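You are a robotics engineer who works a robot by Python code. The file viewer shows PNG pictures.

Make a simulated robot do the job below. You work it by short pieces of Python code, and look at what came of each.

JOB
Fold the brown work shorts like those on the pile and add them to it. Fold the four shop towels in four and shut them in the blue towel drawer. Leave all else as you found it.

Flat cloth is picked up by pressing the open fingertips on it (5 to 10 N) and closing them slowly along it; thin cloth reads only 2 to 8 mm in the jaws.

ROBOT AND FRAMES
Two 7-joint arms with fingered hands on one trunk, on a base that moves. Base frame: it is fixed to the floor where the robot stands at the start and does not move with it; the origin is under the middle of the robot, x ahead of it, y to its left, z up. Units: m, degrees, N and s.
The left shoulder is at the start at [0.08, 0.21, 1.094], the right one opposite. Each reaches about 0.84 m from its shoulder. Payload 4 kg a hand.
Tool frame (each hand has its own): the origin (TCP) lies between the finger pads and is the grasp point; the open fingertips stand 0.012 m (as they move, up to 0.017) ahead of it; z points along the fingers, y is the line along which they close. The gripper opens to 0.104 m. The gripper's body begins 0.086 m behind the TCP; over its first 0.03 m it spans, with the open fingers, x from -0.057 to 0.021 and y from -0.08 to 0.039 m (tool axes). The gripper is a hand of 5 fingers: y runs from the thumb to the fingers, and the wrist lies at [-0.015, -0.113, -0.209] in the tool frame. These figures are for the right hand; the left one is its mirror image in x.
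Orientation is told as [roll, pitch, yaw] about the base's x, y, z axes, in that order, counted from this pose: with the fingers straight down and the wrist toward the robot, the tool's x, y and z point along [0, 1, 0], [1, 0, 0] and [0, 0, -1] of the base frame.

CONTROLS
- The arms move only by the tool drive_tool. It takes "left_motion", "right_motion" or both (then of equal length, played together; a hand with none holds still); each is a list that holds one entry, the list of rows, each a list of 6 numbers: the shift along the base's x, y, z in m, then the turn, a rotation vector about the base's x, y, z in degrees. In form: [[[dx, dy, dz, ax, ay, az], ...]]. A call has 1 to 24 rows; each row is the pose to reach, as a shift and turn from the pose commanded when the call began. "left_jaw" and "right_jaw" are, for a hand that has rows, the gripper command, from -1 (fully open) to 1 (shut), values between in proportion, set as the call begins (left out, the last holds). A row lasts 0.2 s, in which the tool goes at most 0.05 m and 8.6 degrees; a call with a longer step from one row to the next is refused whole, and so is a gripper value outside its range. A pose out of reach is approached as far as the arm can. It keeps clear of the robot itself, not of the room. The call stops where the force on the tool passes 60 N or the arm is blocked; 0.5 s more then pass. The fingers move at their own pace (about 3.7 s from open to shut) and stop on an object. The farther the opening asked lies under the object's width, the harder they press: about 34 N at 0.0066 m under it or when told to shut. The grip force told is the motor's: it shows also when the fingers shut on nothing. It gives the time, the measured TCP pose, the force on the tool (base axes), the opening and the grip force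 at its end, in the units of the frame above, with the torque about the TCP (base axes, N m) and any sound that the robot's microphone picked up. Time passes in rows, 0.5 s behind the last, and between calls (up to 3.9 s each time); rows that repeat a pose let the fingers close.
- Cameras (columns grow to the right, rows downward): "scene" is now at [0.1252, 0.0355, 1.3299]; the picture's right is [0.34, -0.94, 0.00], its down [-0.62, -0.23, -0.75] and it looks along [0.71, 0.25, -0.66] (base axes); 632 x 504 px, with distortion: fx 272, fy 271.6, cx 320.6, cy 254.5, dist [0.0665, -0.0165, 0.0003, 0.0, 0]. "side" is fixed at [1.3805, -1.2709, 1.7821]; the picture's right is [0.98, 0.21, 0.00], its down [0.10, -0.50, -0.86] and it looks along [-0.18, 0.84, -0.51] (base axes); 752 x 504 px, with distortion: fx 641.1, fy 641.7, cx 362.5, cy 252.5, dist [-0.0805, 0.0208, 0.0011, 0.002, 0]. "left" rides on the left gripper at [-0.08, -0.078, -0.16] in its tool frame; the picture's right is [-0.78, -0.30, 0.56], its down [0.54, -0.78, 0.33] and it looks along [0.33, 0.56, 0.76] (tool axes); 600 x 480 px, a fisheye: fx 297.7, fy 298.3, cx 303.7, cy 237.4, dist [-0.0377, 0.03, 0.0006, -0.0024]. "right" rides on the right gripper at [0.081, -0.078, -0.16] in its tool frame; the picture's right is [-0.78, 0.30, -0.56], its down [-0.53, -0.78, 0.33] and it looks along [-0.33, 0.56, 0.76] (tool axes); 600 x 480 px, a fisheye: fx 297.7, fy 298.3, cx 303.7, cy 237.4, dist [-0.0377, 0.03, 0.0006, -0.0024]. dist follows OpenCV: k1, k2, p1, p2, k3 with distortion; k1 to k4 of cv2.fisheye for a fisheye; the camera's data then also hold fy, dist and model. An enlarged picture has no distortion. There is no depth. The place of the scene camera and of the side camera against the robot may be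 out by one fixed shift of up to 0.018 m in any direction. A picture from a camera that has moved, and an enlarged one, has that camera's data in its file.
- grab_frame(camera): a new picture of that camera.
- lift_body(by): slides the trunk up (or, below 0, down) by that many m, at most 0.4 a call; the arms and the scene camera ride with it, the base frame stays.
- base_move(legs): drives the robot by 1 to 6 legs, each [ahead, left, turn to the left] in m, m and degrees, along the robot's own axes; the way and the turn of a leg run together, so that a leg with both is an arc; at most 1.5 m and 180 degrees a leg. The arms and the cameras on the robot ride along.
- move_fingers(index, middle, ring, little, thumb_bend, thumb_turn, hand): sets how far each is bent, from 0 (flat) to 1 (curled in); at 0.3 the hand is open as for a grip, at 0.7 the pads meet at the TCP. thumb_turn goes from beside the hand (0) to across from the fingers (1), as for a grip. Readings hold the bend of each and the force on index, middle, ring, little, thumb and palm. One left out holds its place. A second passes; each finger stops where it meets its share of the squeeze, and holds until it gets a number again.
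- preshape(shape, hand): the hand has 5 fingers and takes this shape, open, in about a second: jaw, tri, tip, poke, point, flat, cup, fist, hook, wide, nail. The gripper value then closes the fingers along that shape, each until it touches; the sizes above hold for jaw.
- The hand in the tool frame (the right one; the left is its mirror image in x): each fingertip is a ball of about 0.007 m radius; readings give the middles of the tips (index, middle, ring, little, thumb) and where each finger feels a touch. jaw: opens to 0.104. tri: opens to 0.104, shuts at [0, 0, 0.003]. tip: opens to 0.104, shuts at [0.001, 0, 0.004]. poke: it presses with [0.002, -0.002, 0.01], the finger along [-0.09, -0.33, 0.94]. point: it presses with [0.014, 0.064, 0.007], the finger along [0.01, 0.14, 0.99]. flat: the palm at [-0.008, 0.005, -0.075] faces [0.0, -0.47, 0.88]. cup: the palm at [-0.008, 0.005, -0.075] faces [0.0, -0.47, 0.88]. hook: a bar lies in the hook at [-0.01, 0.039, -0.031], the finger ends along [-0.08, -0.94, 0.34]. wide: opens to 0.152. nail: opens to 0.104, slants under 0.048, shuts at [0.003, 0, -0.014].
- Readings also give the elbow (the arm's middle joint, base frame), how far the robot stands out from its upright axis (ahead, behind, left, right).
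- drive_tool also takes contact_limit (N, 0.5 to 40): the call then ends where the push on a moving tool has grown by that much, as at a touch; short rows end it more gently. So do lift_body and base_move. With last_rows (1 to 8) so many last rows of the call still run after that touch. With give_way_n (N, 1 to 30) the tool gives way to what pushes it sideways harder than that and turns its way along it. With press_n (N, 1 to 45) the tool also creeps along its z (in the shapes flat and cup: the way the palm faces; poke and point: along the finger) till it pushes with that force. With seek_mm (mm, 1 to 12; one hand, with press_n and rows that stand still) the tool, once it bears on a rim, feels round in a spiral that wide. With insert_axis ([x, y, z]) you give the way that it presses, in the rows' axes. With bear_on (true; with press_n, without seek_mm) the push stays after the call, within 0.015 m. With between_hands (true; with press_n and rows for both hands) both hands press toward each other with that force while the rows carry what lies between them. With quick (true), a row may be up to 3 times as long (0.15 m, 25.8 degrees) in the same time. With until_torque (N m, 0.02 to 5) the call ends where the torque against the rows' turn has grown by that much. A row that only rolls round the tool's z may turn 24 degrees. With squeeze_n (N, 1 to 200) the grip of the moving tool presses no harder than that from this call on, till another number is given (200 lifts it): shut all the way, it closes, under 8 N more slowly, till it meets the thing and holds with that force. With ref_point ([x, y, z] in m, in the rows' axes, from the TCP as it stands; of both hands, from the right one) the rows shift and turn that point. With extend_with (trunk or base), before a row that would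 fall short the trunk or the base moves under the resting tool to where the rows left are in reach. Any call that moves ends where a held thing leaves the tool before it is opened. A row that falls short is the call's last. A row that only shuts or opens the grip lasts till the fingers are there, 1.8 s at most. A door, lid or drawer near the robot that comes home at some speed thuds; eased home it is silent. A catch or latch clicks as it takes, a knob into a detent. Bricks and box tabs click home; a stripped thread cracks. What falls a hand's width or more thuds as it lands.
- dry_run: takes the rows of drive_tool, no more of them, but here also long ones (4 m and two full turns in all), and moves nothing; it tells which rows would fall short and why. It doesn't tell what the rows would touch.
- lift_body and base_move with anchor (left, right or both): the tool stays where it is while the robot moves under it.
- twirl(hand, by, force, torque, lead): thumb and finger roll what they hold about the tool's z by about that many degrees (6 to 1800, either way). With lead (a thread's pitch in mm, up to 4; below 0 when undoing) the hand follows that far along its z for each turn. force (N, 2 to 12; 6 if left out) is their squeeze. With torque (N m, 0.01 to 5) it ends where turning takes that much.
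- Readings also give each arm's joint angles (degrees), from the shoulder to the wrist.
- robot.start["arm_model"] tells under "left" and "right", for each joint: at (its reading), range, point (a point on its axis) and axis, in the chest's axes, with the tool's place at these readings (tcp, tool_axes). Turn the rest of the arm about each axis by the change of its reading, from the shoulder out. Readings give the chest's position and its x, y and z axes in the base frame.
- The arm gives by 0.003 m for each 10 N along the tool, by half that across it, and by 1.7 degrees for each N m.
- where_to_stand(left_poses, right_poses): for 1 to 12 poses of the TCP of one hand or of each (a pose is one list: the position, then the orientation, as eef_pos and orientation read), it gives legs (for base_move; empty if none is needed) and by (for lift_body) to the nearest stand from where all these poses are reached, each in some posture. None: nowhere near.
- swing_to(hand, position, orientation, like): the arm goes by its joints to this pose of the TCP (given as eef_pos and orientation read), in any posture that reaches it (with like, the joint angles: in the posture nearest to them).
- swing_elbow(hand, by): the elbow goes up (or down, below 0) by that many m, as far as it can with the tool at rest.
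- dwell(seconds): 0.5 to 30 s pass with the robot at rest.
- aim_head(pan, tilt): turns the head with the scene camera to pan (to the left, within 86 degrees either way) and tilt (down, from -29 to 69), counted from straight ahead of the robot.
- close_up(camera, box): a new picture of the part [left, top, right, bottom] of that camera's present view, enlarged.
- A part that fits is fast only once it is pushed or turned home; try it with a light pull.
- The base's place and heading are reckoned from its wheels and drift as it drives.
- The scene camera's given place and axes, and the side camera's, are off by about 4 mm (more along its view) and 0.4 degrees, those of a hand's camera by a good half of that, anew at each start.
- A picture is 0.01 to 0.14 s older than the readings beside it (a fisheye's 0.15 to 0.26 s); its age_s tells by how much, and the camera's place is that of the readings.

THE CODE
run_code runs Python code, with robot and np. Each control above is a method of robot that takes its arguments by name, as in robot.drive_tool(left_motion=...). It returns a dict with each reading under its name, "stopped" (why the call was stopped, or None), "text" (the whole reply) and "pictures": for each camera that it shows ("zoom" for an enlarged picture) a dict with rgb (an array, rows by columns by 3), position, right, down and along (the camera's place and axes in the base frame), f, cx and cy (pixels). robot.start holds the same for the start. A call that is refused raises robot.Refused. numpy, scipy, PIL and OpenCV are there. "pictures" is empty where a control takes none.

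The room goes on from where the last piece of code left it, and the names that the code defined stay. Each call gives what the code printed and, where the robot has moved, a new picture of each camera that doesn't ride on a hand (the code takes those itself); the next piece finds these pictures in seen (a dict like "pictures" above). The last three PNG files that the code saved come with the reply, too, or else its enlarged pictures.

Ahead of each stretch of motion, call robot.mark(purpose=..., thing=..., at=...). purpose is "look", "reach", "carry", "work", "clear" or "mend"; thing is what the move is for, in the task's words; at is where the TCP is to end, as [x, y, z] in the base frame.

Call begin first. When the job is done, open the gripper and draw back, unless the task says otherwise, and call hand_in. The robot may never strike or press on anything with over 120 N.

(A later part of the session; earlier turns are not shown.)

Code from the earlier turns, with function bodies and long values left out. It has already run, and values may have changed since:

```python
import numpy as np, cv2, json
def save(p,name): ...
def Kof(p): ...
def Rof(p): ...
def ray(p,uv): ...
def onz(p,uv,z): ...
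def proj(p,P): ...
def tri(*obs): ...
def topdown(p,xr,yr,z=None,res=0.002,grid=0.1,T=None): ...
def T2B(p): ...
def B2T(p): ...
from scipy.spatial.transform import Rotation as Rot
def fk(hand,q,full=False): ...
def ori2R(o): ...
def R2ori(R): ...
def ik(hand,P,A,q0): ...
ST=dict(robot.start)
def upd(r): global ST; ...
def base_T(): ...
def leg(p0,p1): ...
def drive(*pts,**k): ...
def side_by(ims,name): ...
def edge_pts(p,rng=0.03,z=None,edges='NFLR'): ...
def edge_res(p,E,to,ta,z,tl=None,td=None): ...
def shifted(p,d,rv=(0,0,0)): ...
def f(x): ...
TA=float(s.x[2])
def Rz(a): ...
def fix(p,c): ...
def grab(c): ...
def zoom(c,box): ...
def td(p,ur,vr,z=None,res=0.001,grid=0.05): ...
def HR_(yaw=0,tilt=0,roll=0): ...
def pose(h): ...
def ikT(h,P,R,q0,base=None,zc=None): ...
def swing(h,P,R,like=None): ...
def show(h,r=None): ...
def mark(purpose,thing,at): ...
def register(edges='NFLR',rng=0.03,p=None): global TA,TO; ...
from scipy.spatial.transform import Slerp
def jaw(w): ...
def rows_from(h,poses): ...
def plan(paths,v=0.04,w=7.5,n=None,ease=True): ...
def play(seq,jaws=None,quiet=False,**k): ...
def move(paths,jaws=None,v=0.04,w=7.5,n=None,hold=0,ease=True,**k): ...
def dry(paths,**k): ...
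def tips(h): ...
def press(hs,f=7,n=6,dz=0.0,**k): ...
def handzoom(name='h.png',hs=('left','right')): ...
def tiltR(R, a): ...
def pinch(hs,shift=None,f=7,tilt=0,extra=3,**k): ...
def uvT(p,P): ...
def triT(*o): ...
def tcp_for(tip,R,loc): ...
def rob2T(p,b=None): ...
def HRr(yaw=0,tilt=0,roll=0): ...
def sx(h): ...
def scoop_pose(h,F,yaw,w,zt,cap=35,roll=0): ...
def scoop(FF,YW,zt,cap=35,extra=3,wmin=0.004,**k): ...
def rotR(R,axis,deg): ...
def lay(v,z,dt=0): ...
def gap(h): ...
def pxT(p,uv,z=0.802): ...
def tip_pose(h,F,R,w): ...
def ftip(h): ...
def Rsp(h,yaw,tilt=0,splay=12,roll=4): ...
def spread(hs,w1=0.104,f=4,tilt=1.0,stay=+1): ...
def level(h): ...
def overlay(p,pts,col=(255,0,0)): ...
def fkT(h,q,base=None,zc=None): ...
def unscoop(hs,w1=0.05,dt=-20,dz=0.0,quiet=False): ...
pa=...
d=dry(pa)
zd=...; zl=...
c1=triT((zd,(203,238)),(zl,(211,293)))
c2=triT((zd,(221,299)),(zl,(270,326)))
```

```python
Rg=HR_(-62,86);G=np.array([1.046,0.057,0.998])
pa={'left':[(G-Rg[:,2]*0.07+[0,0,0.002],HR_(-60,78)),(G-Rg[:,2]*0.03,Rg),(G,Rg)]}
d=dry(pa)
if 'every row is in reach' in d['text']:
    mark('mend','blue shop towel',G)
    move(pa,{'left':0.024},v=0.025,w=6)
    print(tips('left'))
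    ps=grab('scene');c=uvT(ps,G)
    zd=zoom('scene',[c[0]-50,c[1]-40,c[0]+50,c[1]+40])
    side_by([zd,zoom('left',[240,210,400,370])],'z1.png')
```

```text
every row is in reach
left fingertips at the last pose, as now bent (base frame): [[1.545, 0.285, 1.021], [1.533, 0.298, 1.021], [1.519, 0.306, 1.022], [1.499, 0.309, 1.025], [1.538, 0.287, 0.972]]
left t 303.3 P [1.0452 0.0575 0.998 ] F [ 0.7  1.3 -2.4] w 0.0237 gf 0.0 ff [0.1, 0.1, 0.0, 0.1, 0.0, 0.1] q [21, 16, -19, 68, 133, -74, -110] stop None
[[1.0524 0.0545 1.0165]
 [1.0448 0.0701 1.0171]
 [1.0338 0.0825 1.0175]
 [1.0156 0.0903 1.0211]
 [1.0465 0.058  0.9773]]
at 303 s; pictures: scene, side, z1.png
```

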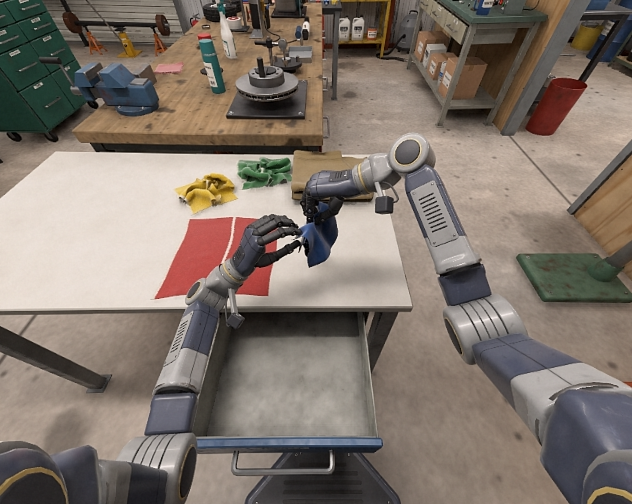

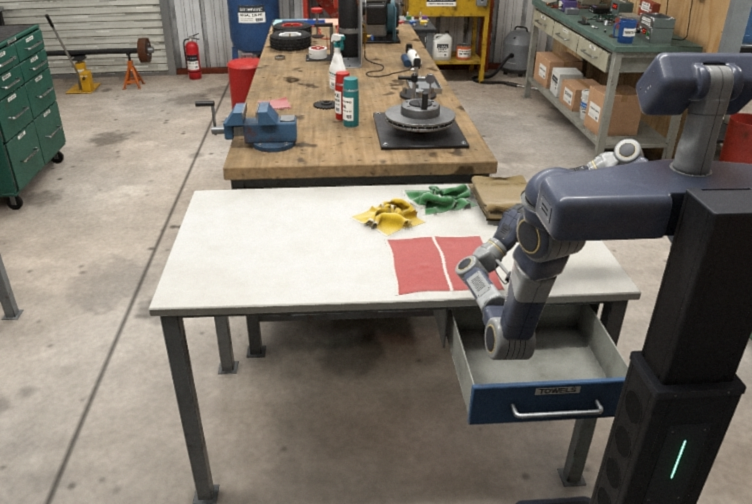

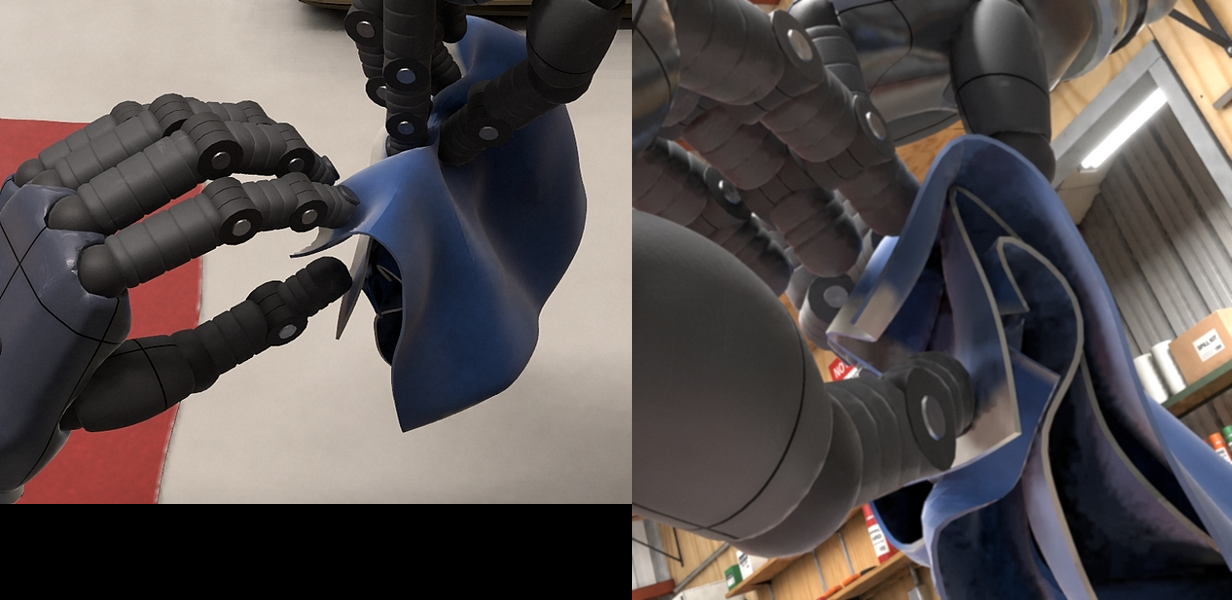

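```python
P,R=pose('left')
play({'left':[(P+R[:,2]*0.0012*min(i+1,4)+[0.0005*min(i+1,4),0,0.0008*min(i+1,4)],R) for i in range(6)]},{'left':0})
print(gap('left'))
a=zoom('left',[240,210,400,370])
if gap('left')[0]>0.009:
    P,R=pose('right')
    seq=plan({'right':[(P+[0.02,0.005,0.05],R),(P+[0.14,-0.03,0.07],HR_(65,22))]},v=0.03)
    seq['right']=[(P+[0.002*i,0,0],R) for i in range(6)]+seq['right']
    play(seq,{'right':0.05})
    print(gap('left'))
ps=grab('scene');c=uvT(ps,G-[0,0,0.08])
zd=zoom('scene',[c[0]-80,c[1]-65,c[0]+80,c[1]+65])
side_by([zd,a],'z1.png');side_by([grab('left'),grab('right')],'h.png')
```

```text
left t 305.0 P [1.0521 0.0598 1.0005] F [ 1.2  0.9 -1. ] w 0.0 gf 33.8 ff [0.0, 0.0, 0.1, 0.1, 0.0, 0.0] q [20, 16, -19, 68, 133, -73, -111] stop None
(0.0112, 0.0101)
right t 310.0 P [1.2196 0.0698 1.0806] F [ 0.6 -3.1  0.6] w 0.0499 gf 0.2 ff [0.0, 0.1, 0.1, 0.0, 0.0, 0.0] q [25, 50, -20, 89, 70, -94, -38] stop None
(0.0087, 0.0067)
at 310 s; pictures: scene, side, z1.png, h.png
```

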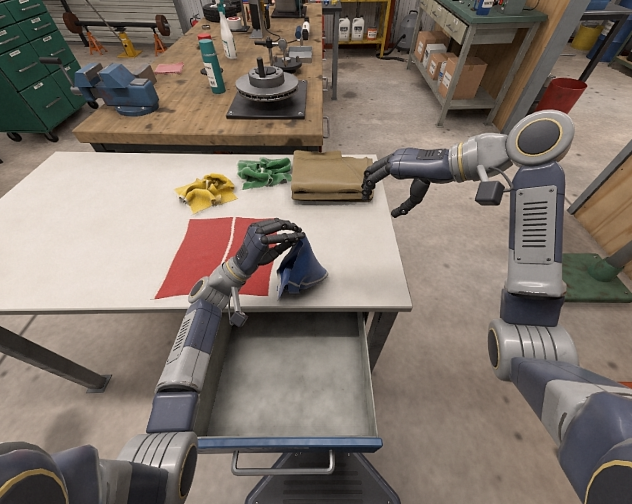

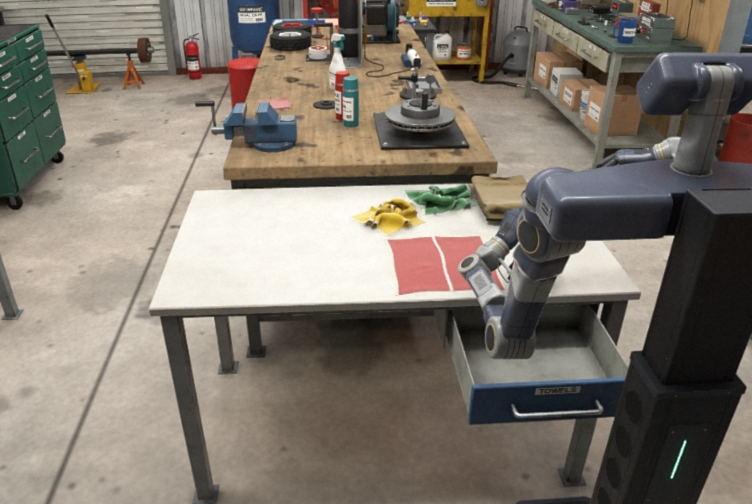

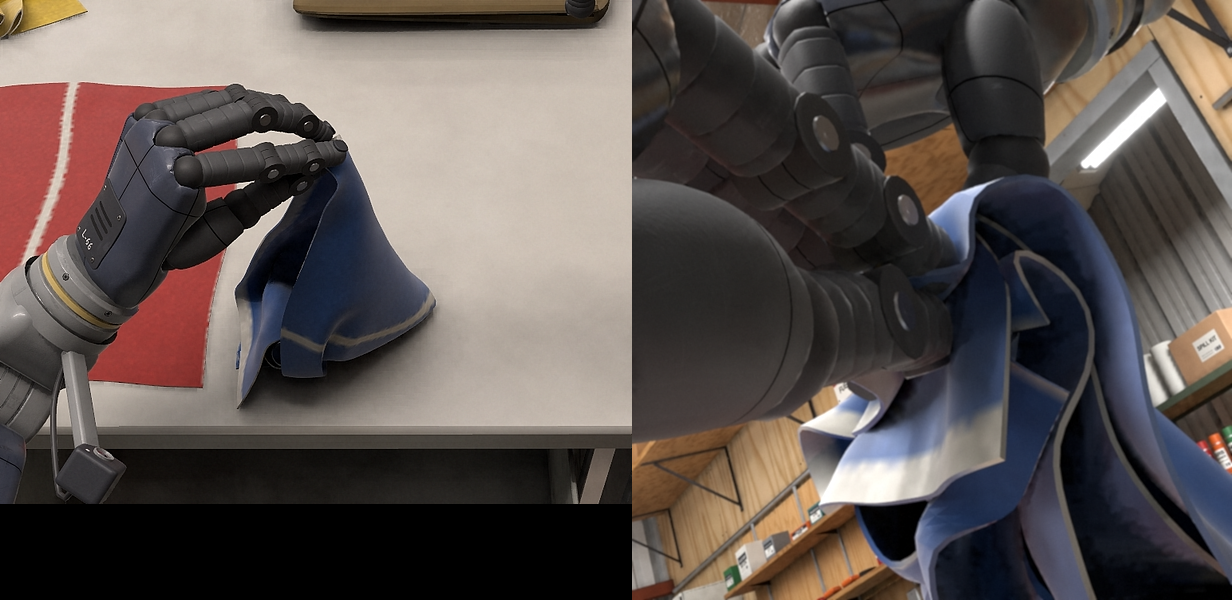

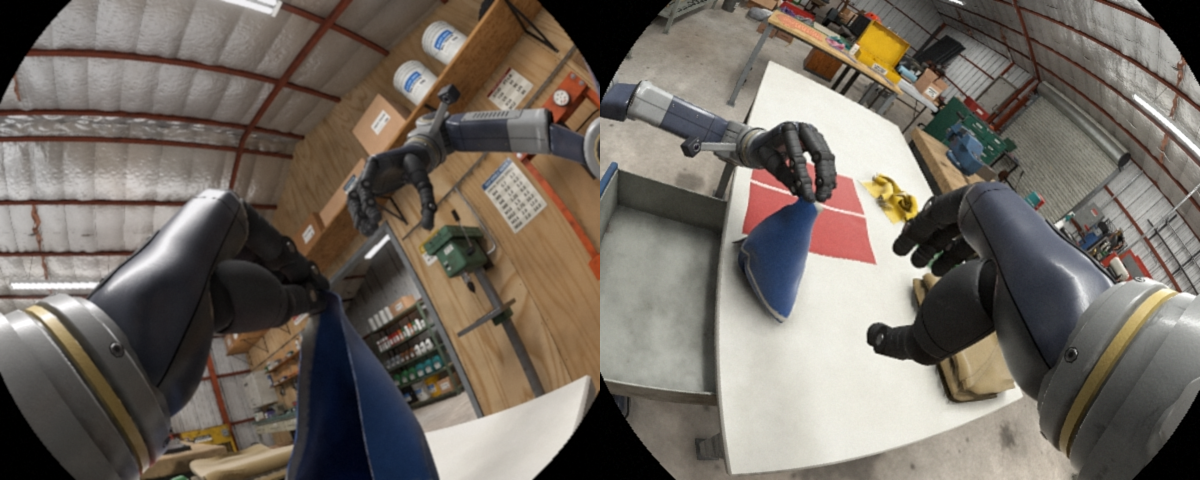

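```python
pa={'left':[((1.055,0.08,1.10),HR_(-55,72)),((1.06,0.14,1.245),HR_(-40,55))],
    'right':[((1.27,0.05,1.06),HR_(58,26)),((1.31,0.02,1.03),HR_(50,32))]}
d=dry(pa)
if 'every row is in reach' in d['text']:
    mark('mend','blue shop towel',(1.06,0.14,1.245))
    move(pa,v=0.03,w=6)
    print(gap('left'))
    ps=grab('scene');c=uvT(ps,(1.06,0.14,1.06))
    zd=zoom('scene',[c[0]-110,c[1]-95,c[0]+110,c[1]+85])
    pr=grab('right')
    side_by([zd,pr],'z1.png')
```

```text
every row is in reach
left fingertips at the last pose, as now bent (base frame): [[1.535, 0.372, 1.246], [1.516, 0.379, 1.244], [1.501, 0.38, 1.245], [1.483, 0.378, 1.253], [1.527, 0.37, 1.239]]
right fingertips at the last pose, as now bent (base frame): [[1.772, 0.332, 1.044], [1.778, 0.348, 1.044], [1.786, 0.363, 1.048], [1.797, 0.375, 1.058], [1.825, 0.316, 1.01]]
left t 312.4 P [1.0598 0.1406 1.2453] F [ 0.3  2.  -0.3] w 0.0 gf 33.4 ff [0.1, 0.1, 0.0, 0.0, 0.0, 0.1] q [22, 56, -30, 98, 53, -51, -7] stop None
right t 312.4 P [1.3098 0.0201 1.0304] F [-1.9 -1.5  0.1] w 0.0499 gf 0.0 ff [0.0, 0.1, 0.0, 0.0, 0.0, 0.1] q [39, 27, -12, 104, 71, -93, -47] stop None
(-0.0108, -0.0101)
at 315 s; pictures: scene, side, z1.png
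```

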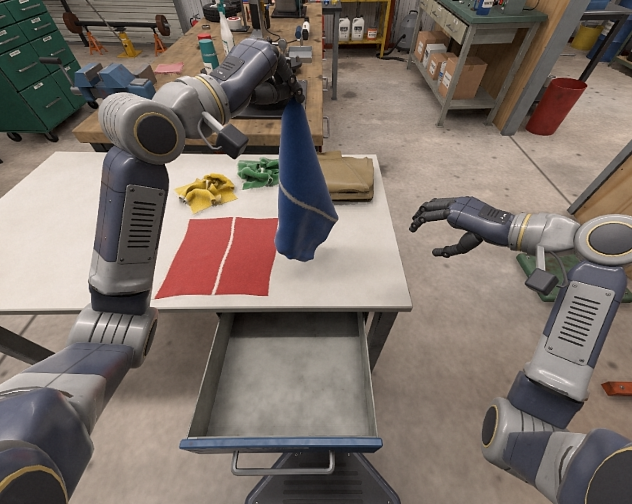

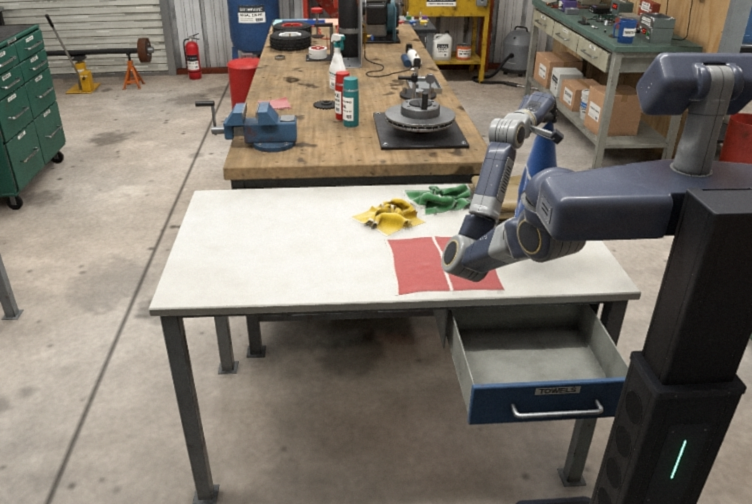

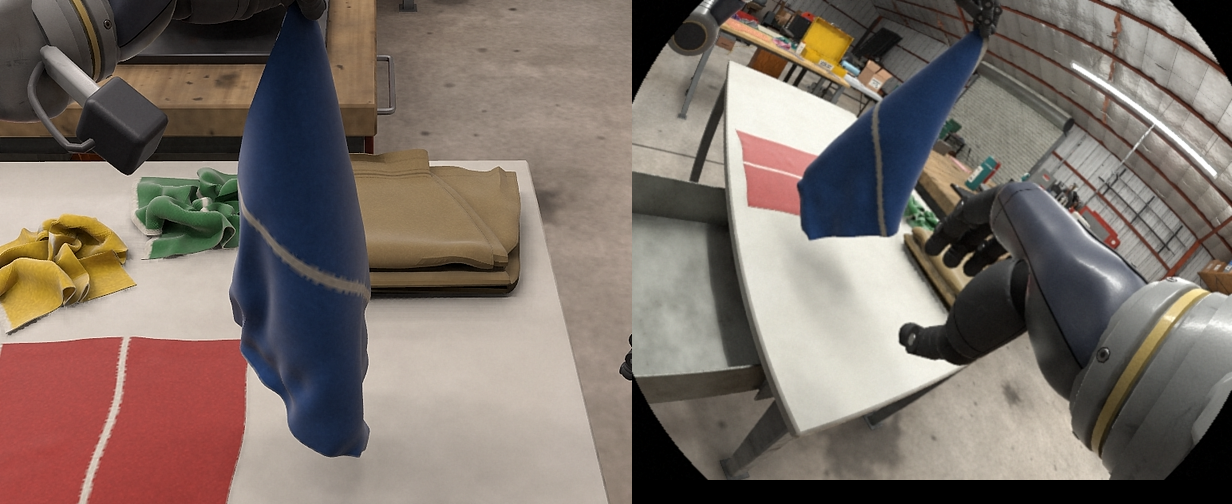

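```python
zd=zoom('scene',[255,175,365,270]);zr=zoom('right',[150,80,300,250])
pl=grab('left')
side_by([zd,zr],'z1.png');side_by([pl,zoom('side',[490,80,600,230])],'z2.png')
print(ST['left_fingertips'],ST['left_bend'])
```

```text
[[-0.007, 0.0008, 0.003], [0.013, 0.0015, 0.0054], [0.0272, 0.0006, -0.0002], [0.0432, 0.0022, -0.0117], [0.0029, 0.0116, -0.0023]] [0.71, 0.71, 0.72, 0.71, 0.7, 1.0]
at 322 s; pictures: z1.png, z2.png
```

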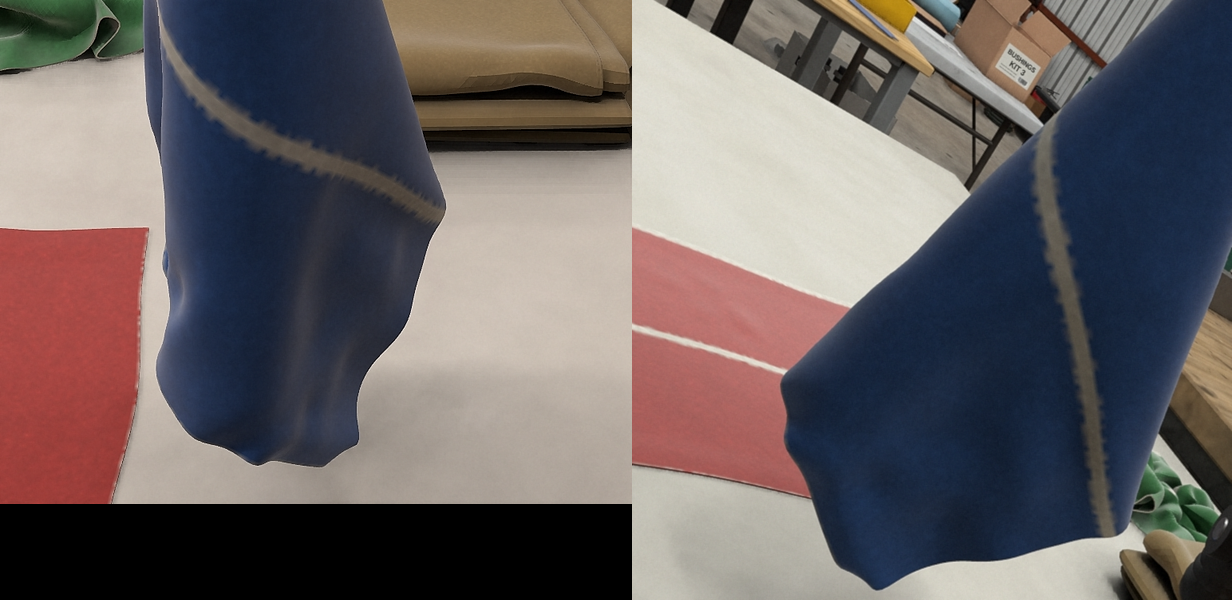

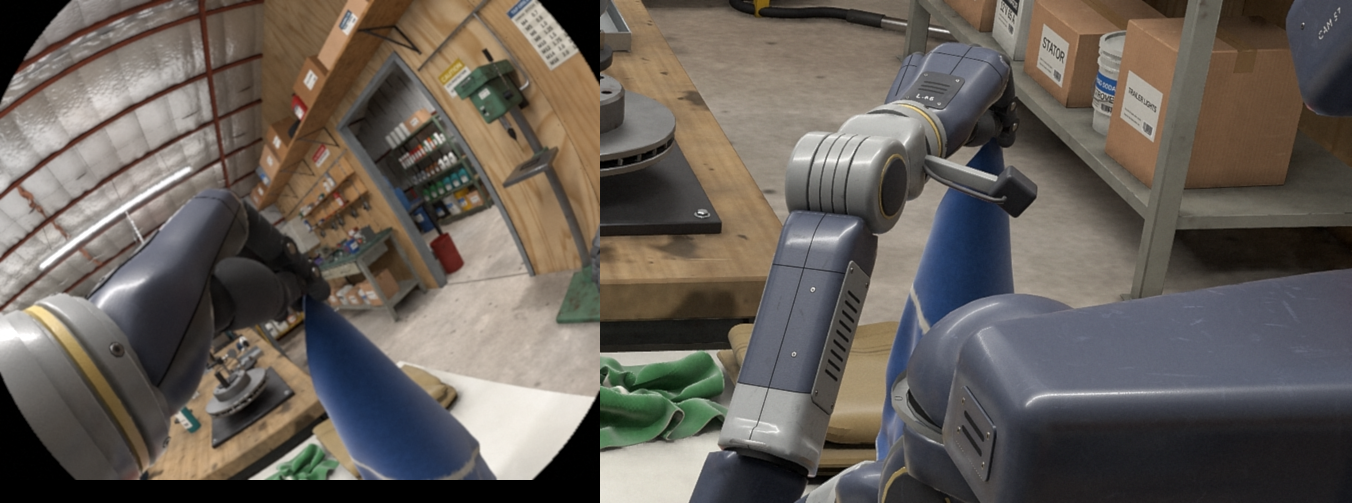

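```python
pa={'left':[((1.075,0.31,1.17),HR_(-32,52)),((1.11,0.235,1.06),HR_(-28,50)),((1.16,0.14,0.93),HR_(-25,45)),((1.20,0.06,0.835),HR_(-22,38))],
    'right':[((1.36,0.0,1.03),HR_(45,28)),((1.41,-0.02,1.02),HR_(40,24)),((1.45,-0.03,1.0),HR_(32,20)),((1.47,-0.03,0.98),HR_(25,15))]}
d=dry(pa)
if 'every row is in reach' in d['text']:
    mark('mend','blue shop towel',(1.2,0.06,0.835))
    move(pa,v=0.03,w=6)
    print(gap('left'))
    zd=zoom('scene',[260,200,410,320]);save(zd,'z1.png')
    side_by([grab('left'),grab('right')],'h.png')
```

```text
every row is in reach
left fingertips at the last pose, as now bent (base frame): [[1.691, 0.333, 0.832], [1.672, 0.338, 0.832], [1.657, 0.335, 0.835], [1.64, 0.33, 0.845], [1.682, 0.341, 0.844]]
right fingertips at the last pose, as now bent (base frame): [[1.943, 0.345, 0.984], [1.956, 0.356, 0.984], [1.968, 0.367, 0.988], [1.981, 0.375, 1.0], [1.989, 0.301, 0.968]]
left t 326.8 P [1.2001 0.0594 0.8349] F [ 0.3  2.4 -0.1] w 0.0 gf 34.3 ff [0.0, 0.1, 0.1, 0.1, 0.0, 0.1] q [-40, 9, 0, 80, -51, -22, 53] stop None
right t 326.8 P [ 1.4705 -0.0305  0.9795] F [-1.7  0.2  0.5] w 0.0499 gf 0.0 ff [0.0, 0.0, 0.0, 0.0, 0.0, 0.1] q [55, 26, -9, 107, 54, -102, -44] stop None
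(-0.0122, -0.0112)
at 327 s; pictures: scene, side, z1.png, h.png
```

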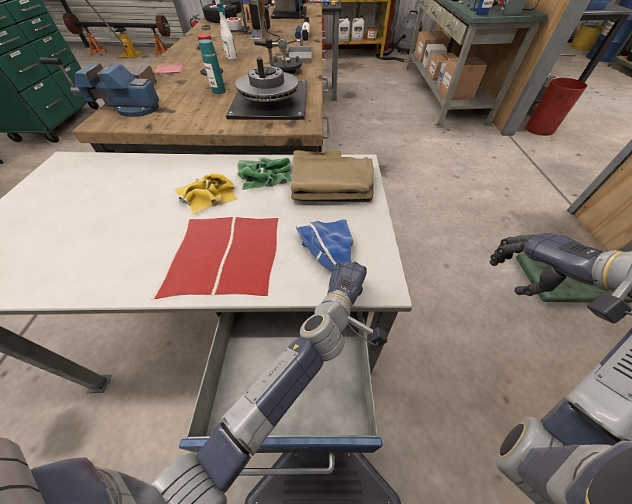

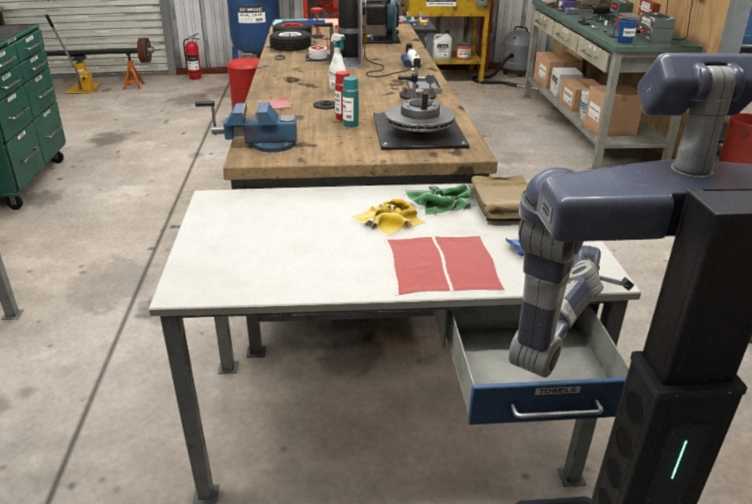

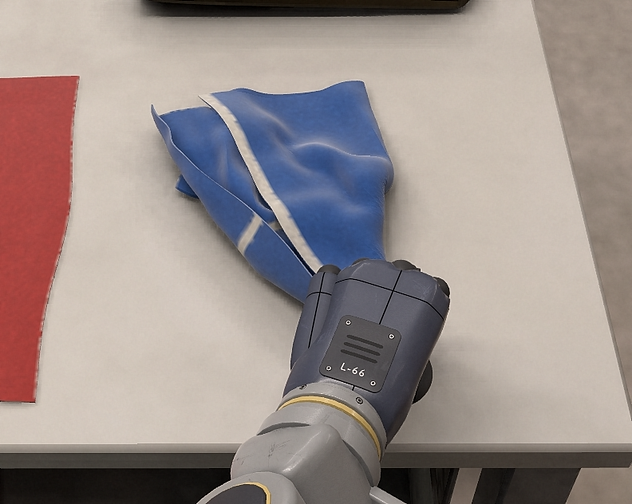

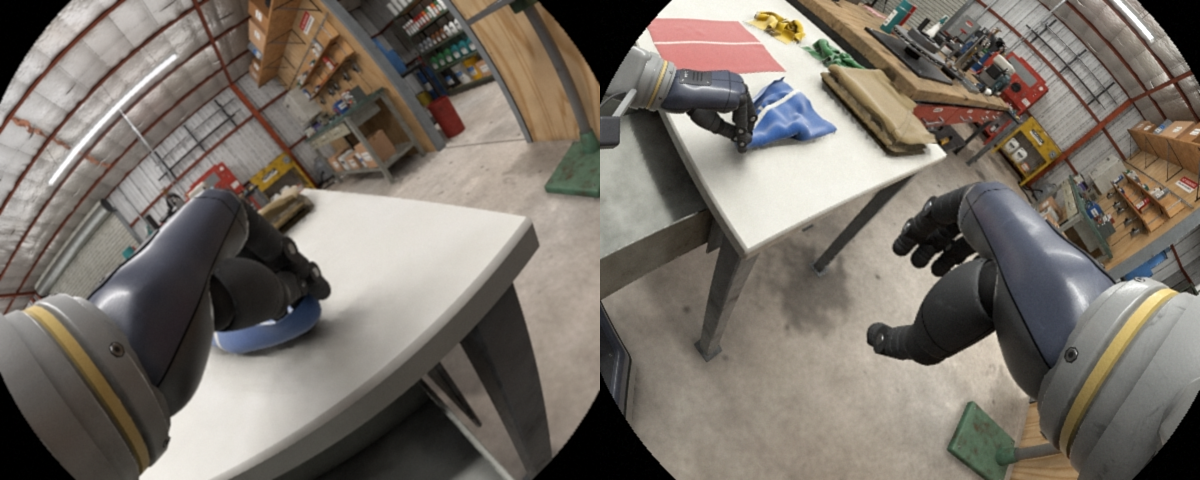

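```python
P,R=pose('left')
mark('clear','blue shop towel',(1.0,0.05,0.93))
seq=plan({'left':[(P+[0.005,-0.025,0.035],HR_(-22,30)),((1.13,0.02,0.92),HR_(-15,15)),((0.97,0.08,0.93),HR_(-3,3))],
          'right':[((1.44,-0.02,0.97),HR_(20,12)),((1.36,0.02,0.95),HR_(10,8)),((1.23,0.08,0.93),HR_(3,3))]},v=0.035,w=6)
seq['left']=[(P+[0,-0.001*i,0.0005*i],tiltR(R,-1.0*i)) for i in range(6)]+seq['left'];seq['right']=[pose('right')]*6+seq['right']
r=robot.dry_run(**{h+'_motion':[rows_from(h,seq[h][:24])] for h in seq});print(r['text'][:200])
if 'every row is in reach' in r['text']:
    play(seq,{'left':0.07,'right':0.07})
    mark('reach','red shop towel',(0.93,0.185,0.82))
    drive((0.82,-0.40,90))
    register()
    show('left');show('right')
    pl,pr=grab('left'),grab('right');zs=zoom('scene',[215,200,415,360])
    side_by([td(p,(0.6,1.02),(-0.02,0.40),z=0.802,res=0.0007) for p in (pl,pr,zs)],'t1.png')
    save(zoom('scene',[390,210,540,330]),'z1.png')
```

```text
every row is in reach
left fingertips at the last pose, as now bent (base frame): [[1.464, 0.288, 0.926], [1.445, 0.285, 0.925], [1.431, 0.279, 0.93], [1.415, 0.276, 0.942], [1.452, 0.297, 0.932]]
rig
left t 332.1 P [0.9701 0.0798 0.9298] F [-0.4 -0.1  0.1] w 0.0697 gf 0.0 ff [0.1, 0.1, 0.0, 0.1, 0.1, 0.1] q [-17, 28, 10, 100, -7, -87, 1] stop None
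right t 332.1 P [1.2303 0.0805 0.9296] F [ 1.8 -0.2  0.2] w 0.0702 gf 0.1 ff [0.0, 0.0, 0.0, 0.0, 0.0, 0.0] q [14, 31, -31, 99, 5, -87, 18] stop None
base [[0.066, 0.281, -0.296]] [ 0.823 -0.402 89.796] None
reg [-0.0006 -0.0002] 0.13051936291258226 {'N': 30, 'F': 29, 'L': 28, 'R': 29} 0.0010772722139157642
reg [-0.0001 -0.    ] -0.0016176371222706956 {'N': 29, 'F': 30, 'L': 29, 'R': 29} 0.000996047219890328
left t 334.6 P [0.692  0.1484 0.9294] F [-0.7 -0.3  0.5] w 0.0697 gf 0.0 ff [0.0, 0.0, 0.1, 0.0, 0.0, 0.1] q [-17, 28, 10, 100, -7, -87, 1] stop None
right t 334.6 P [0.9523 0.147  0.9297] F [ 1.6 -0.4 -1.1] w 0.0702 gf 0.1 ff [0.0, 0.1, 0.0, 0.0, 0.0, 0.0] q [14, 31, -31, 99, 5, -87, 18] stop None
at 335 s; pictures: scene, side, t1.png, z1.png
```

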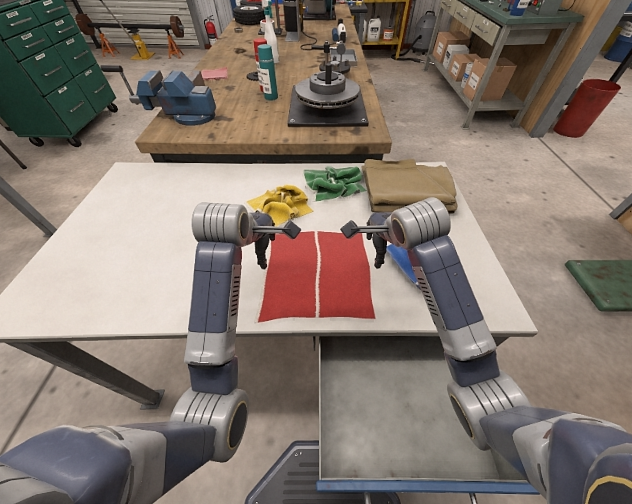

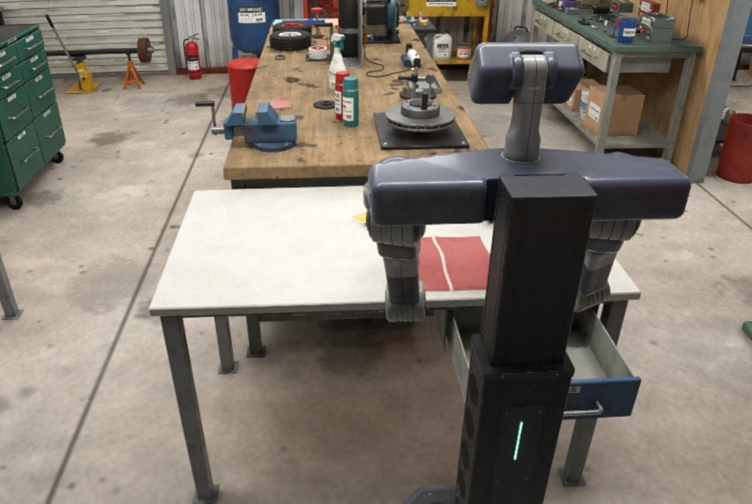

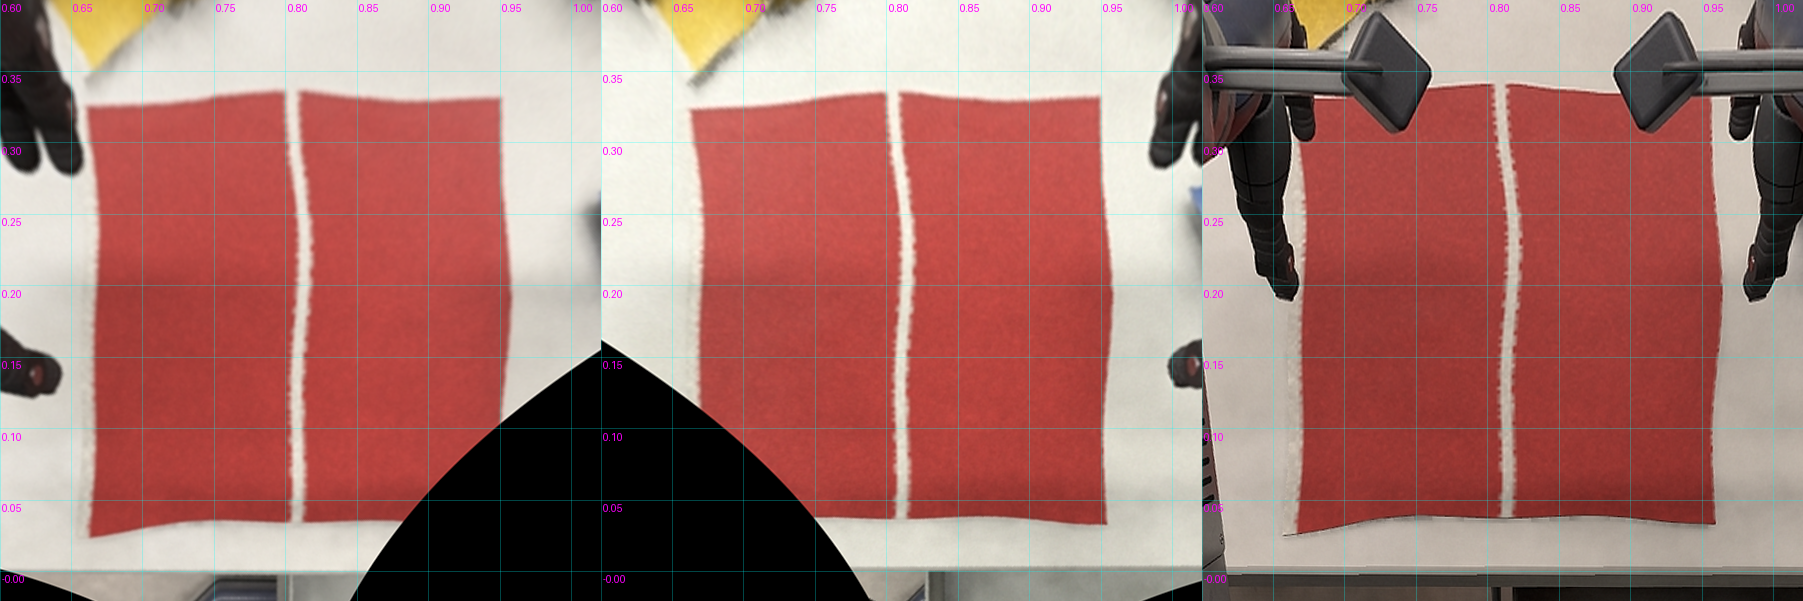

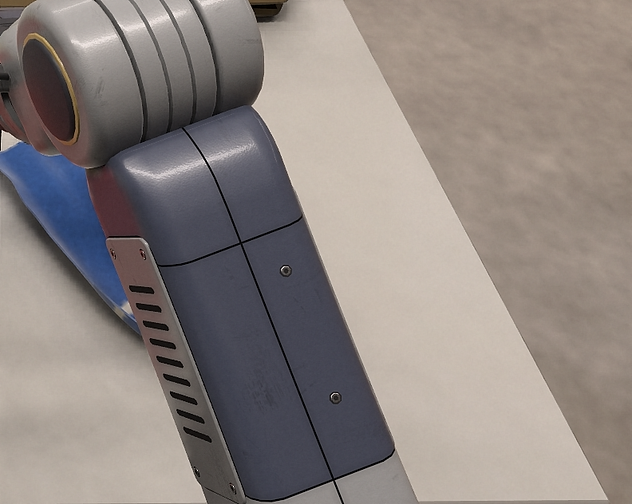

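```python
PL=np.array([0.696,0.179,0.8135]);PR=np.array([0.918,0.183,0.8135])
pa={'left':[(PL+[0,-0.005,0.04],HR_(0,1.8)),(PL,HR_(1,1.8))],'right':[(PR+[0.005,-0.005,0.04],HR_(1,1.8)),(PR,HR_(1,1.8))]}
mark('reach','red shop towel',PR)
move(pa,{'left':0.06,'right':0.06},v=0.03)
mark('work','red shop towel',PR)
press(['left','right'],7,n=3)
def pinch2(hs,shift=0,f=7,extra=2,bias=0,**k):
    seq={};ws={h:ST[h+'_gripper_width'] for h in hs};n=int(np.ceil(max(ws.values())/0.0056))
    for h in hs:
        P,R=pose(h);y=R[:,1].copy();y[2]=0;y/=np.linalg.norm(y);lv=np.clip(level(h)+bias,-3,3)
        sh=(shift[h] if isinstance(shift,dict) else shift);d=y*sh*(ws[h]-0.006)/2
        seq[h]=[(P+d*min(1,(i+1)/n),tiltR(R,lv)) for i in range(n+extra)]
    r=play(seq,{h:0 for h in hs},press_n=f,**k);print({h:gap(h) for h in hs});return r
print(level('left'),level('right'))
pinch2(['left','right'])
zs=zoom('scene',[235,205,405,345]);save(zs,'z1.png')
side_by([grab('left'),grab('right')],'h.png')
```

```text
left t 336.2 P [0.697  0.1785 0.8138] F [-0.9  1.8  0.7] w 0.0598 gf 0.1 ff [0.0, 0.0, 0.0, 0.0, 0.0, 0.0] q [-18, 23, 10, 81, -10, -66, 9] stop None
right t 336.2 P [0.9185 0.1825 0.8135] F [-1.4 -0.1  1.3] w 0.0606 gf 0.1 ff [0.0, 0.0, 0.0, 0.1, 0.0, 0.0] q [8, 28, -33, 78, -1, -66, 25] stop None
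left t 337.2 P [0.697  0.1787 0.8128] F [-0.4  2.2  6.3] w 0.0598 gf 0.1 ff [0.1, 0.1, 0.0, 0.0, 0.0, 0.0] q [-17, 23, 10, 81, -10, -65, 9] stop None
right t 337.2 P [0.9186 0.1827 0.8129] F [-1.5 -0.3  7.2] w 0.0603 gf 0.1 ff [0.1, 0.0, 0.0, 0.0, 0.0, 0.1] q [8, 28, -33, 78, 0, -66, 25] stop None
-0.2929157657370712 -1.026393203067309
left t 340.3 P [0.6968 0.1793 0.8128] F [1.4 0.6 6.1] w 0.0 gf 34.0 ff [0.0, 0.0, 0.1, 0.0, 0.1, 0.0] q [-17, 23, 10, 81, -10, -65, 9] stop None
right t 340.3 P [0.9185 0.1833 0.8126] F [-2.3 -2.   6.4] w 0.0 gf 34.6 ff [0.1, 0.1, 0.1, 0.0, 0.0, 0.1] q [8, 29, -33, 77, 0, -66, 25] stop None
{'left': (0.0077, 0.0076), 'right': (0.0089, 0.0048)}
at 343 s; pictures: scene, side, z1.png, h.png
```

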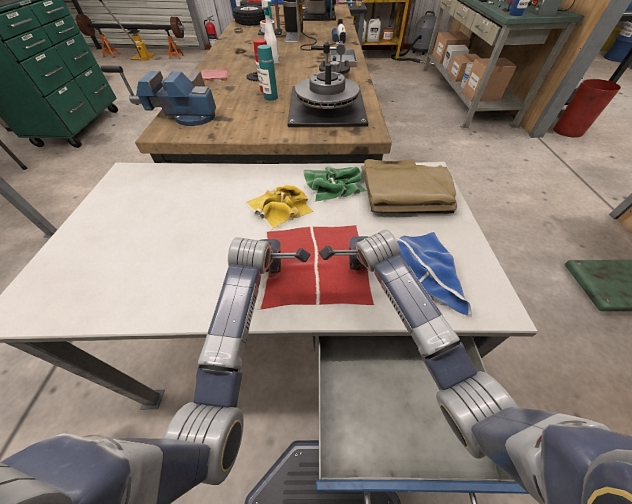

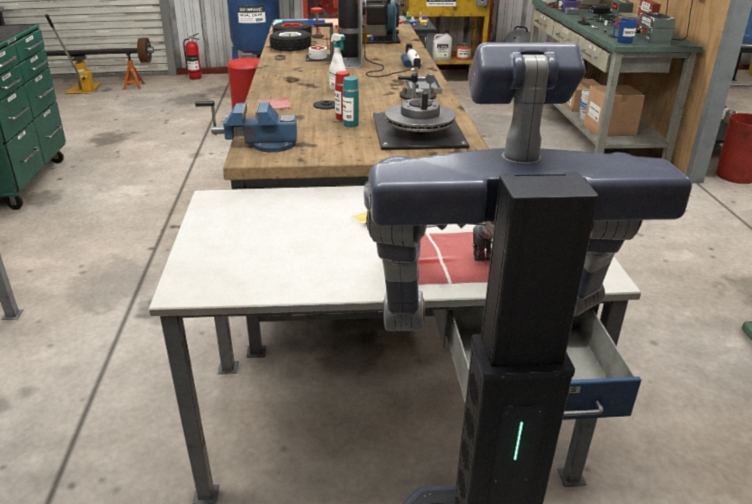

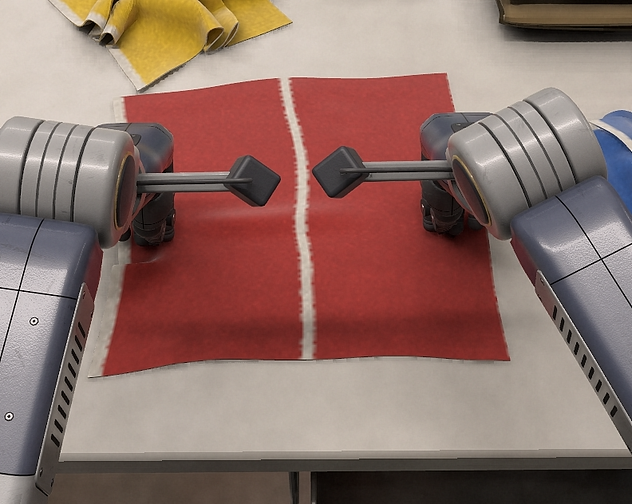

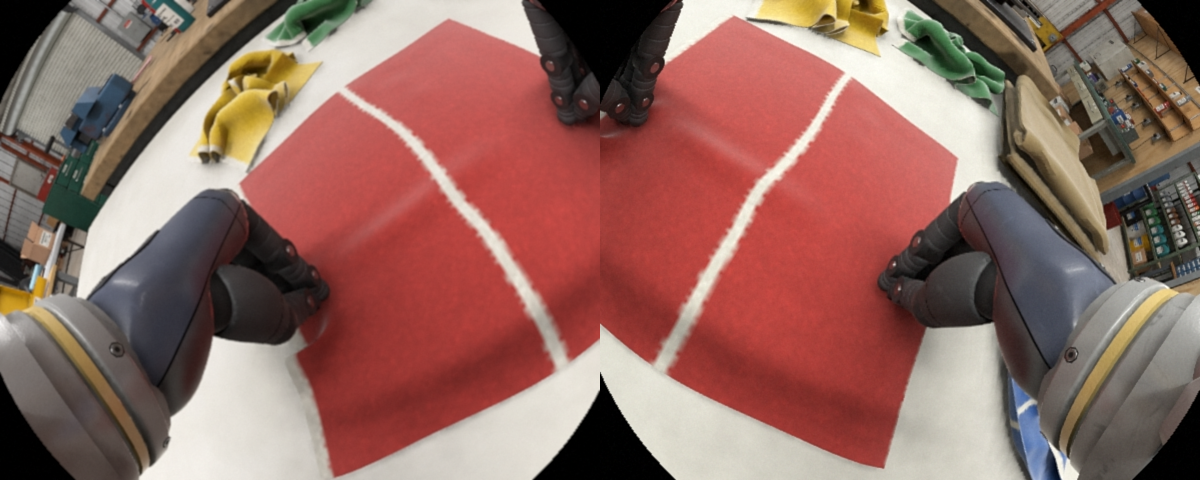

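```python
print([pxT(zs,uv) for uv in [(88,377),(112,98),(446,73),(510,361),(285,78),(307,359)]])
```

```text
[array([0.6585, 0.0609, 0.802 ]), array([0.6405, 0.339 , 0.802 ]), array([0.9419, 0.3673, 0.802 ]), array([0.9612, 0.0708, 0.802 ]), array([0.7949, 0.3626, 0.802 ]), array([0.8149, 0.0738, 0.802 ])]
at 343 s; pictures: none, as the robot has not moved
```

```python
def tq(h):
    P,R=pose(h);return float(R[:,0]@(Rz(-TA)@np.array(ST[h+'_torque'])))
def Fz(h): return ST[h+'_contact_force'][2]
PL=np.array([0.690,0.200,0.8145]);PR=np.array([0.915,0.216,0.8145])
mark('mend','red shop towel',PR)
move({h:[(pose(h)[0]+[0,0,0.016],None)] for h in('left','right')},v=0.01)
print(gap('left'),gap('right'))
seq={}
for h,Pt in(('left',PL),('right',PR)):
    P0,R0c=pose(h);sl=Slerp([0,1],Rot.from_matrix([R0c,HR_(4,1.3)]))
    seq[h]=[(P0+(Pt-P0)*np.array([min(1,(i+1)/12)]*2+[max(0,(i-12)/4)]),sl(min(1,(i+1)/12)).as_matrix()) for i in range(17)]
play(seq,{'left':0.088,'right':0.088})
t0={h:(tq(h),Fz(h)) for h in seq}
press(['left','right'],10,n=4)
for h in seq: print(h,'level',level(h),'dtau',tq(h)-t0[h][0],'dF',Fz(h)-t0[h][1],t0[h],tips(h)[[0,1,4],2])
side_by([grab('left'),grab('right')],'h.png')
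```

```text
left t 345.1 P [0.6966 0.1789 0.8252] F [-0.2 -0.   0.4] w 0.0 gf 28.6 ff [0.0, 0.0, 0.0, 0.1, 0.0, 0.0] q [-17, 24, 10, 83, -10, -67, 9] stop None
right t 345.1 P [0.9186 0.1831 0.8246] F [-0.6 -0.1  0.1] w 0.0 gf 13.5 ff [0.0, 0.0, 0.0, 0.0, 0.0, 0.0] q [7, 30, -32, 79, 0, -69, 25] stop None
(0.0071, 0.0016) (0.0076, 0.0053)
left t 349.4 P [0.6899 0.2    0.8138] F [-0.4  0.8  1.8] w 0.0902 gf 0.0 ff [0.1, 0.0, 0.1, 0.0, 0.0, 0.0] q [-16, 27, 10, 76, -12, -65, 12] stop None
right t 349.4 P [0.9154 0.2155 0.8143] F [-0.4  0.2 -1.5] w 0.0926 gf 0.2 ff [0.0, 0.1, 0.0, 0.0, 0.1, 0.1] q [6, 34, -32, 69, 4, -63, 22] stop None
left t 350.7 P [0.6902 0.2004 0.8116] F [-0.5  1.   6.6] w 0.0858 gf 0.1 ff [0.0, 0.0, 0.0, 0.0, 0.0, 0.0] q [-16, 27, 10, 75, -12, -64, 12] stop None
right t 350.7 P [0.9145 0.2158 0.8118] F [-0.8 -3.7 14.2] w 0.0915 gf 26.5 ff [0.0, 0.0, 0.0, 0.1, 0.4, 0.0] q [6, 35, -31, 68, 4, -62, 22] stop None
left level 0.0015870213306629292 dtau 0.1307161861391133 dF 4.8 (0.3077753670679527, 1.8) [0.8087 0.8085 0.8085]
right level -0.255236294438975 dtau 0.8066786757898823 dF 15.7 (-0.03061618622025149, -1.5) [0.8075 0.8087 0.807 ]
at 352 s; pictures: scene, side, h.png
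```

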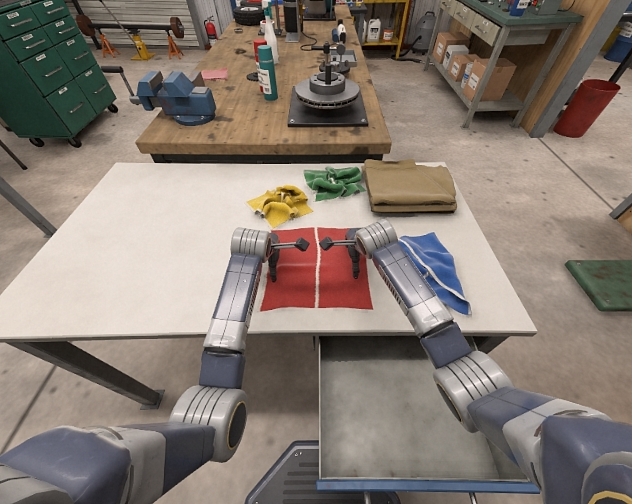

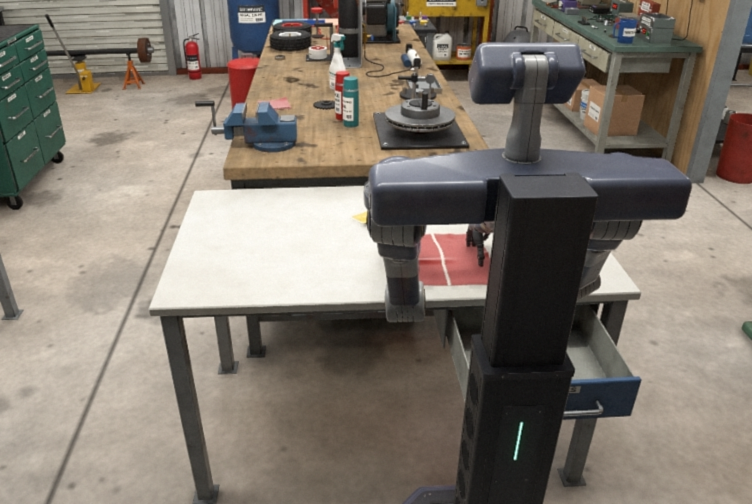

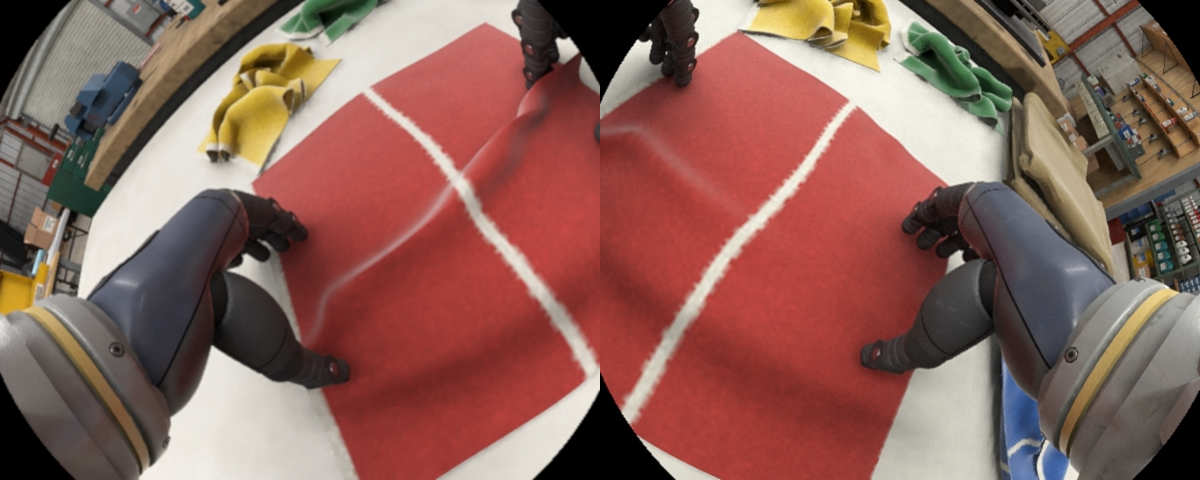

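```python
def retilt(dt,f=9,n=4):
    return play({h:[(pose(h)[0],tiltR(pose(h)[1],dt[h]))]*n for h in dt},press_n=f)
retilt({'left':-0.5,'right':-1.9})
for h in seq: print(h,'level',level(h),'dtau',tq(h)-t0[h][0],'dF',Fz(h)-t0[h][1],tips(h)[[0,1,4],2])
```

```text
left t 353.0 P [0.6897 0.2005 0.812 ] F [-1.6  0.5  9.4] w 0.0892 gf 0.1 ff [0.0, 0.0, 0.0, 0.1, 0.0, 0.0] q [-16, 28, 10, 74, -12, -65, 12] stop None
right t 353.0 P [0.9146 0.2167 0.811 ] F [-1.8 -3.4 10.6] w 0.0876 gf 0.0 ff [0.1, 0.1, 0.0, 0.1, 0.0, 0.0] q [5, 35, -31, 67, 4, -63, 22] stop None
left level -0.21594233952258285 dtau 0.14283669490941237 dF 7.6000000000000005 [0.8085 0.8083 0.808 ]
right level 0.29452486366915337 dtau -0.3899671441145445 dF 12.1 [0.8073 0.8076 0.8079]
at 353 s; pictures: scene, side
```

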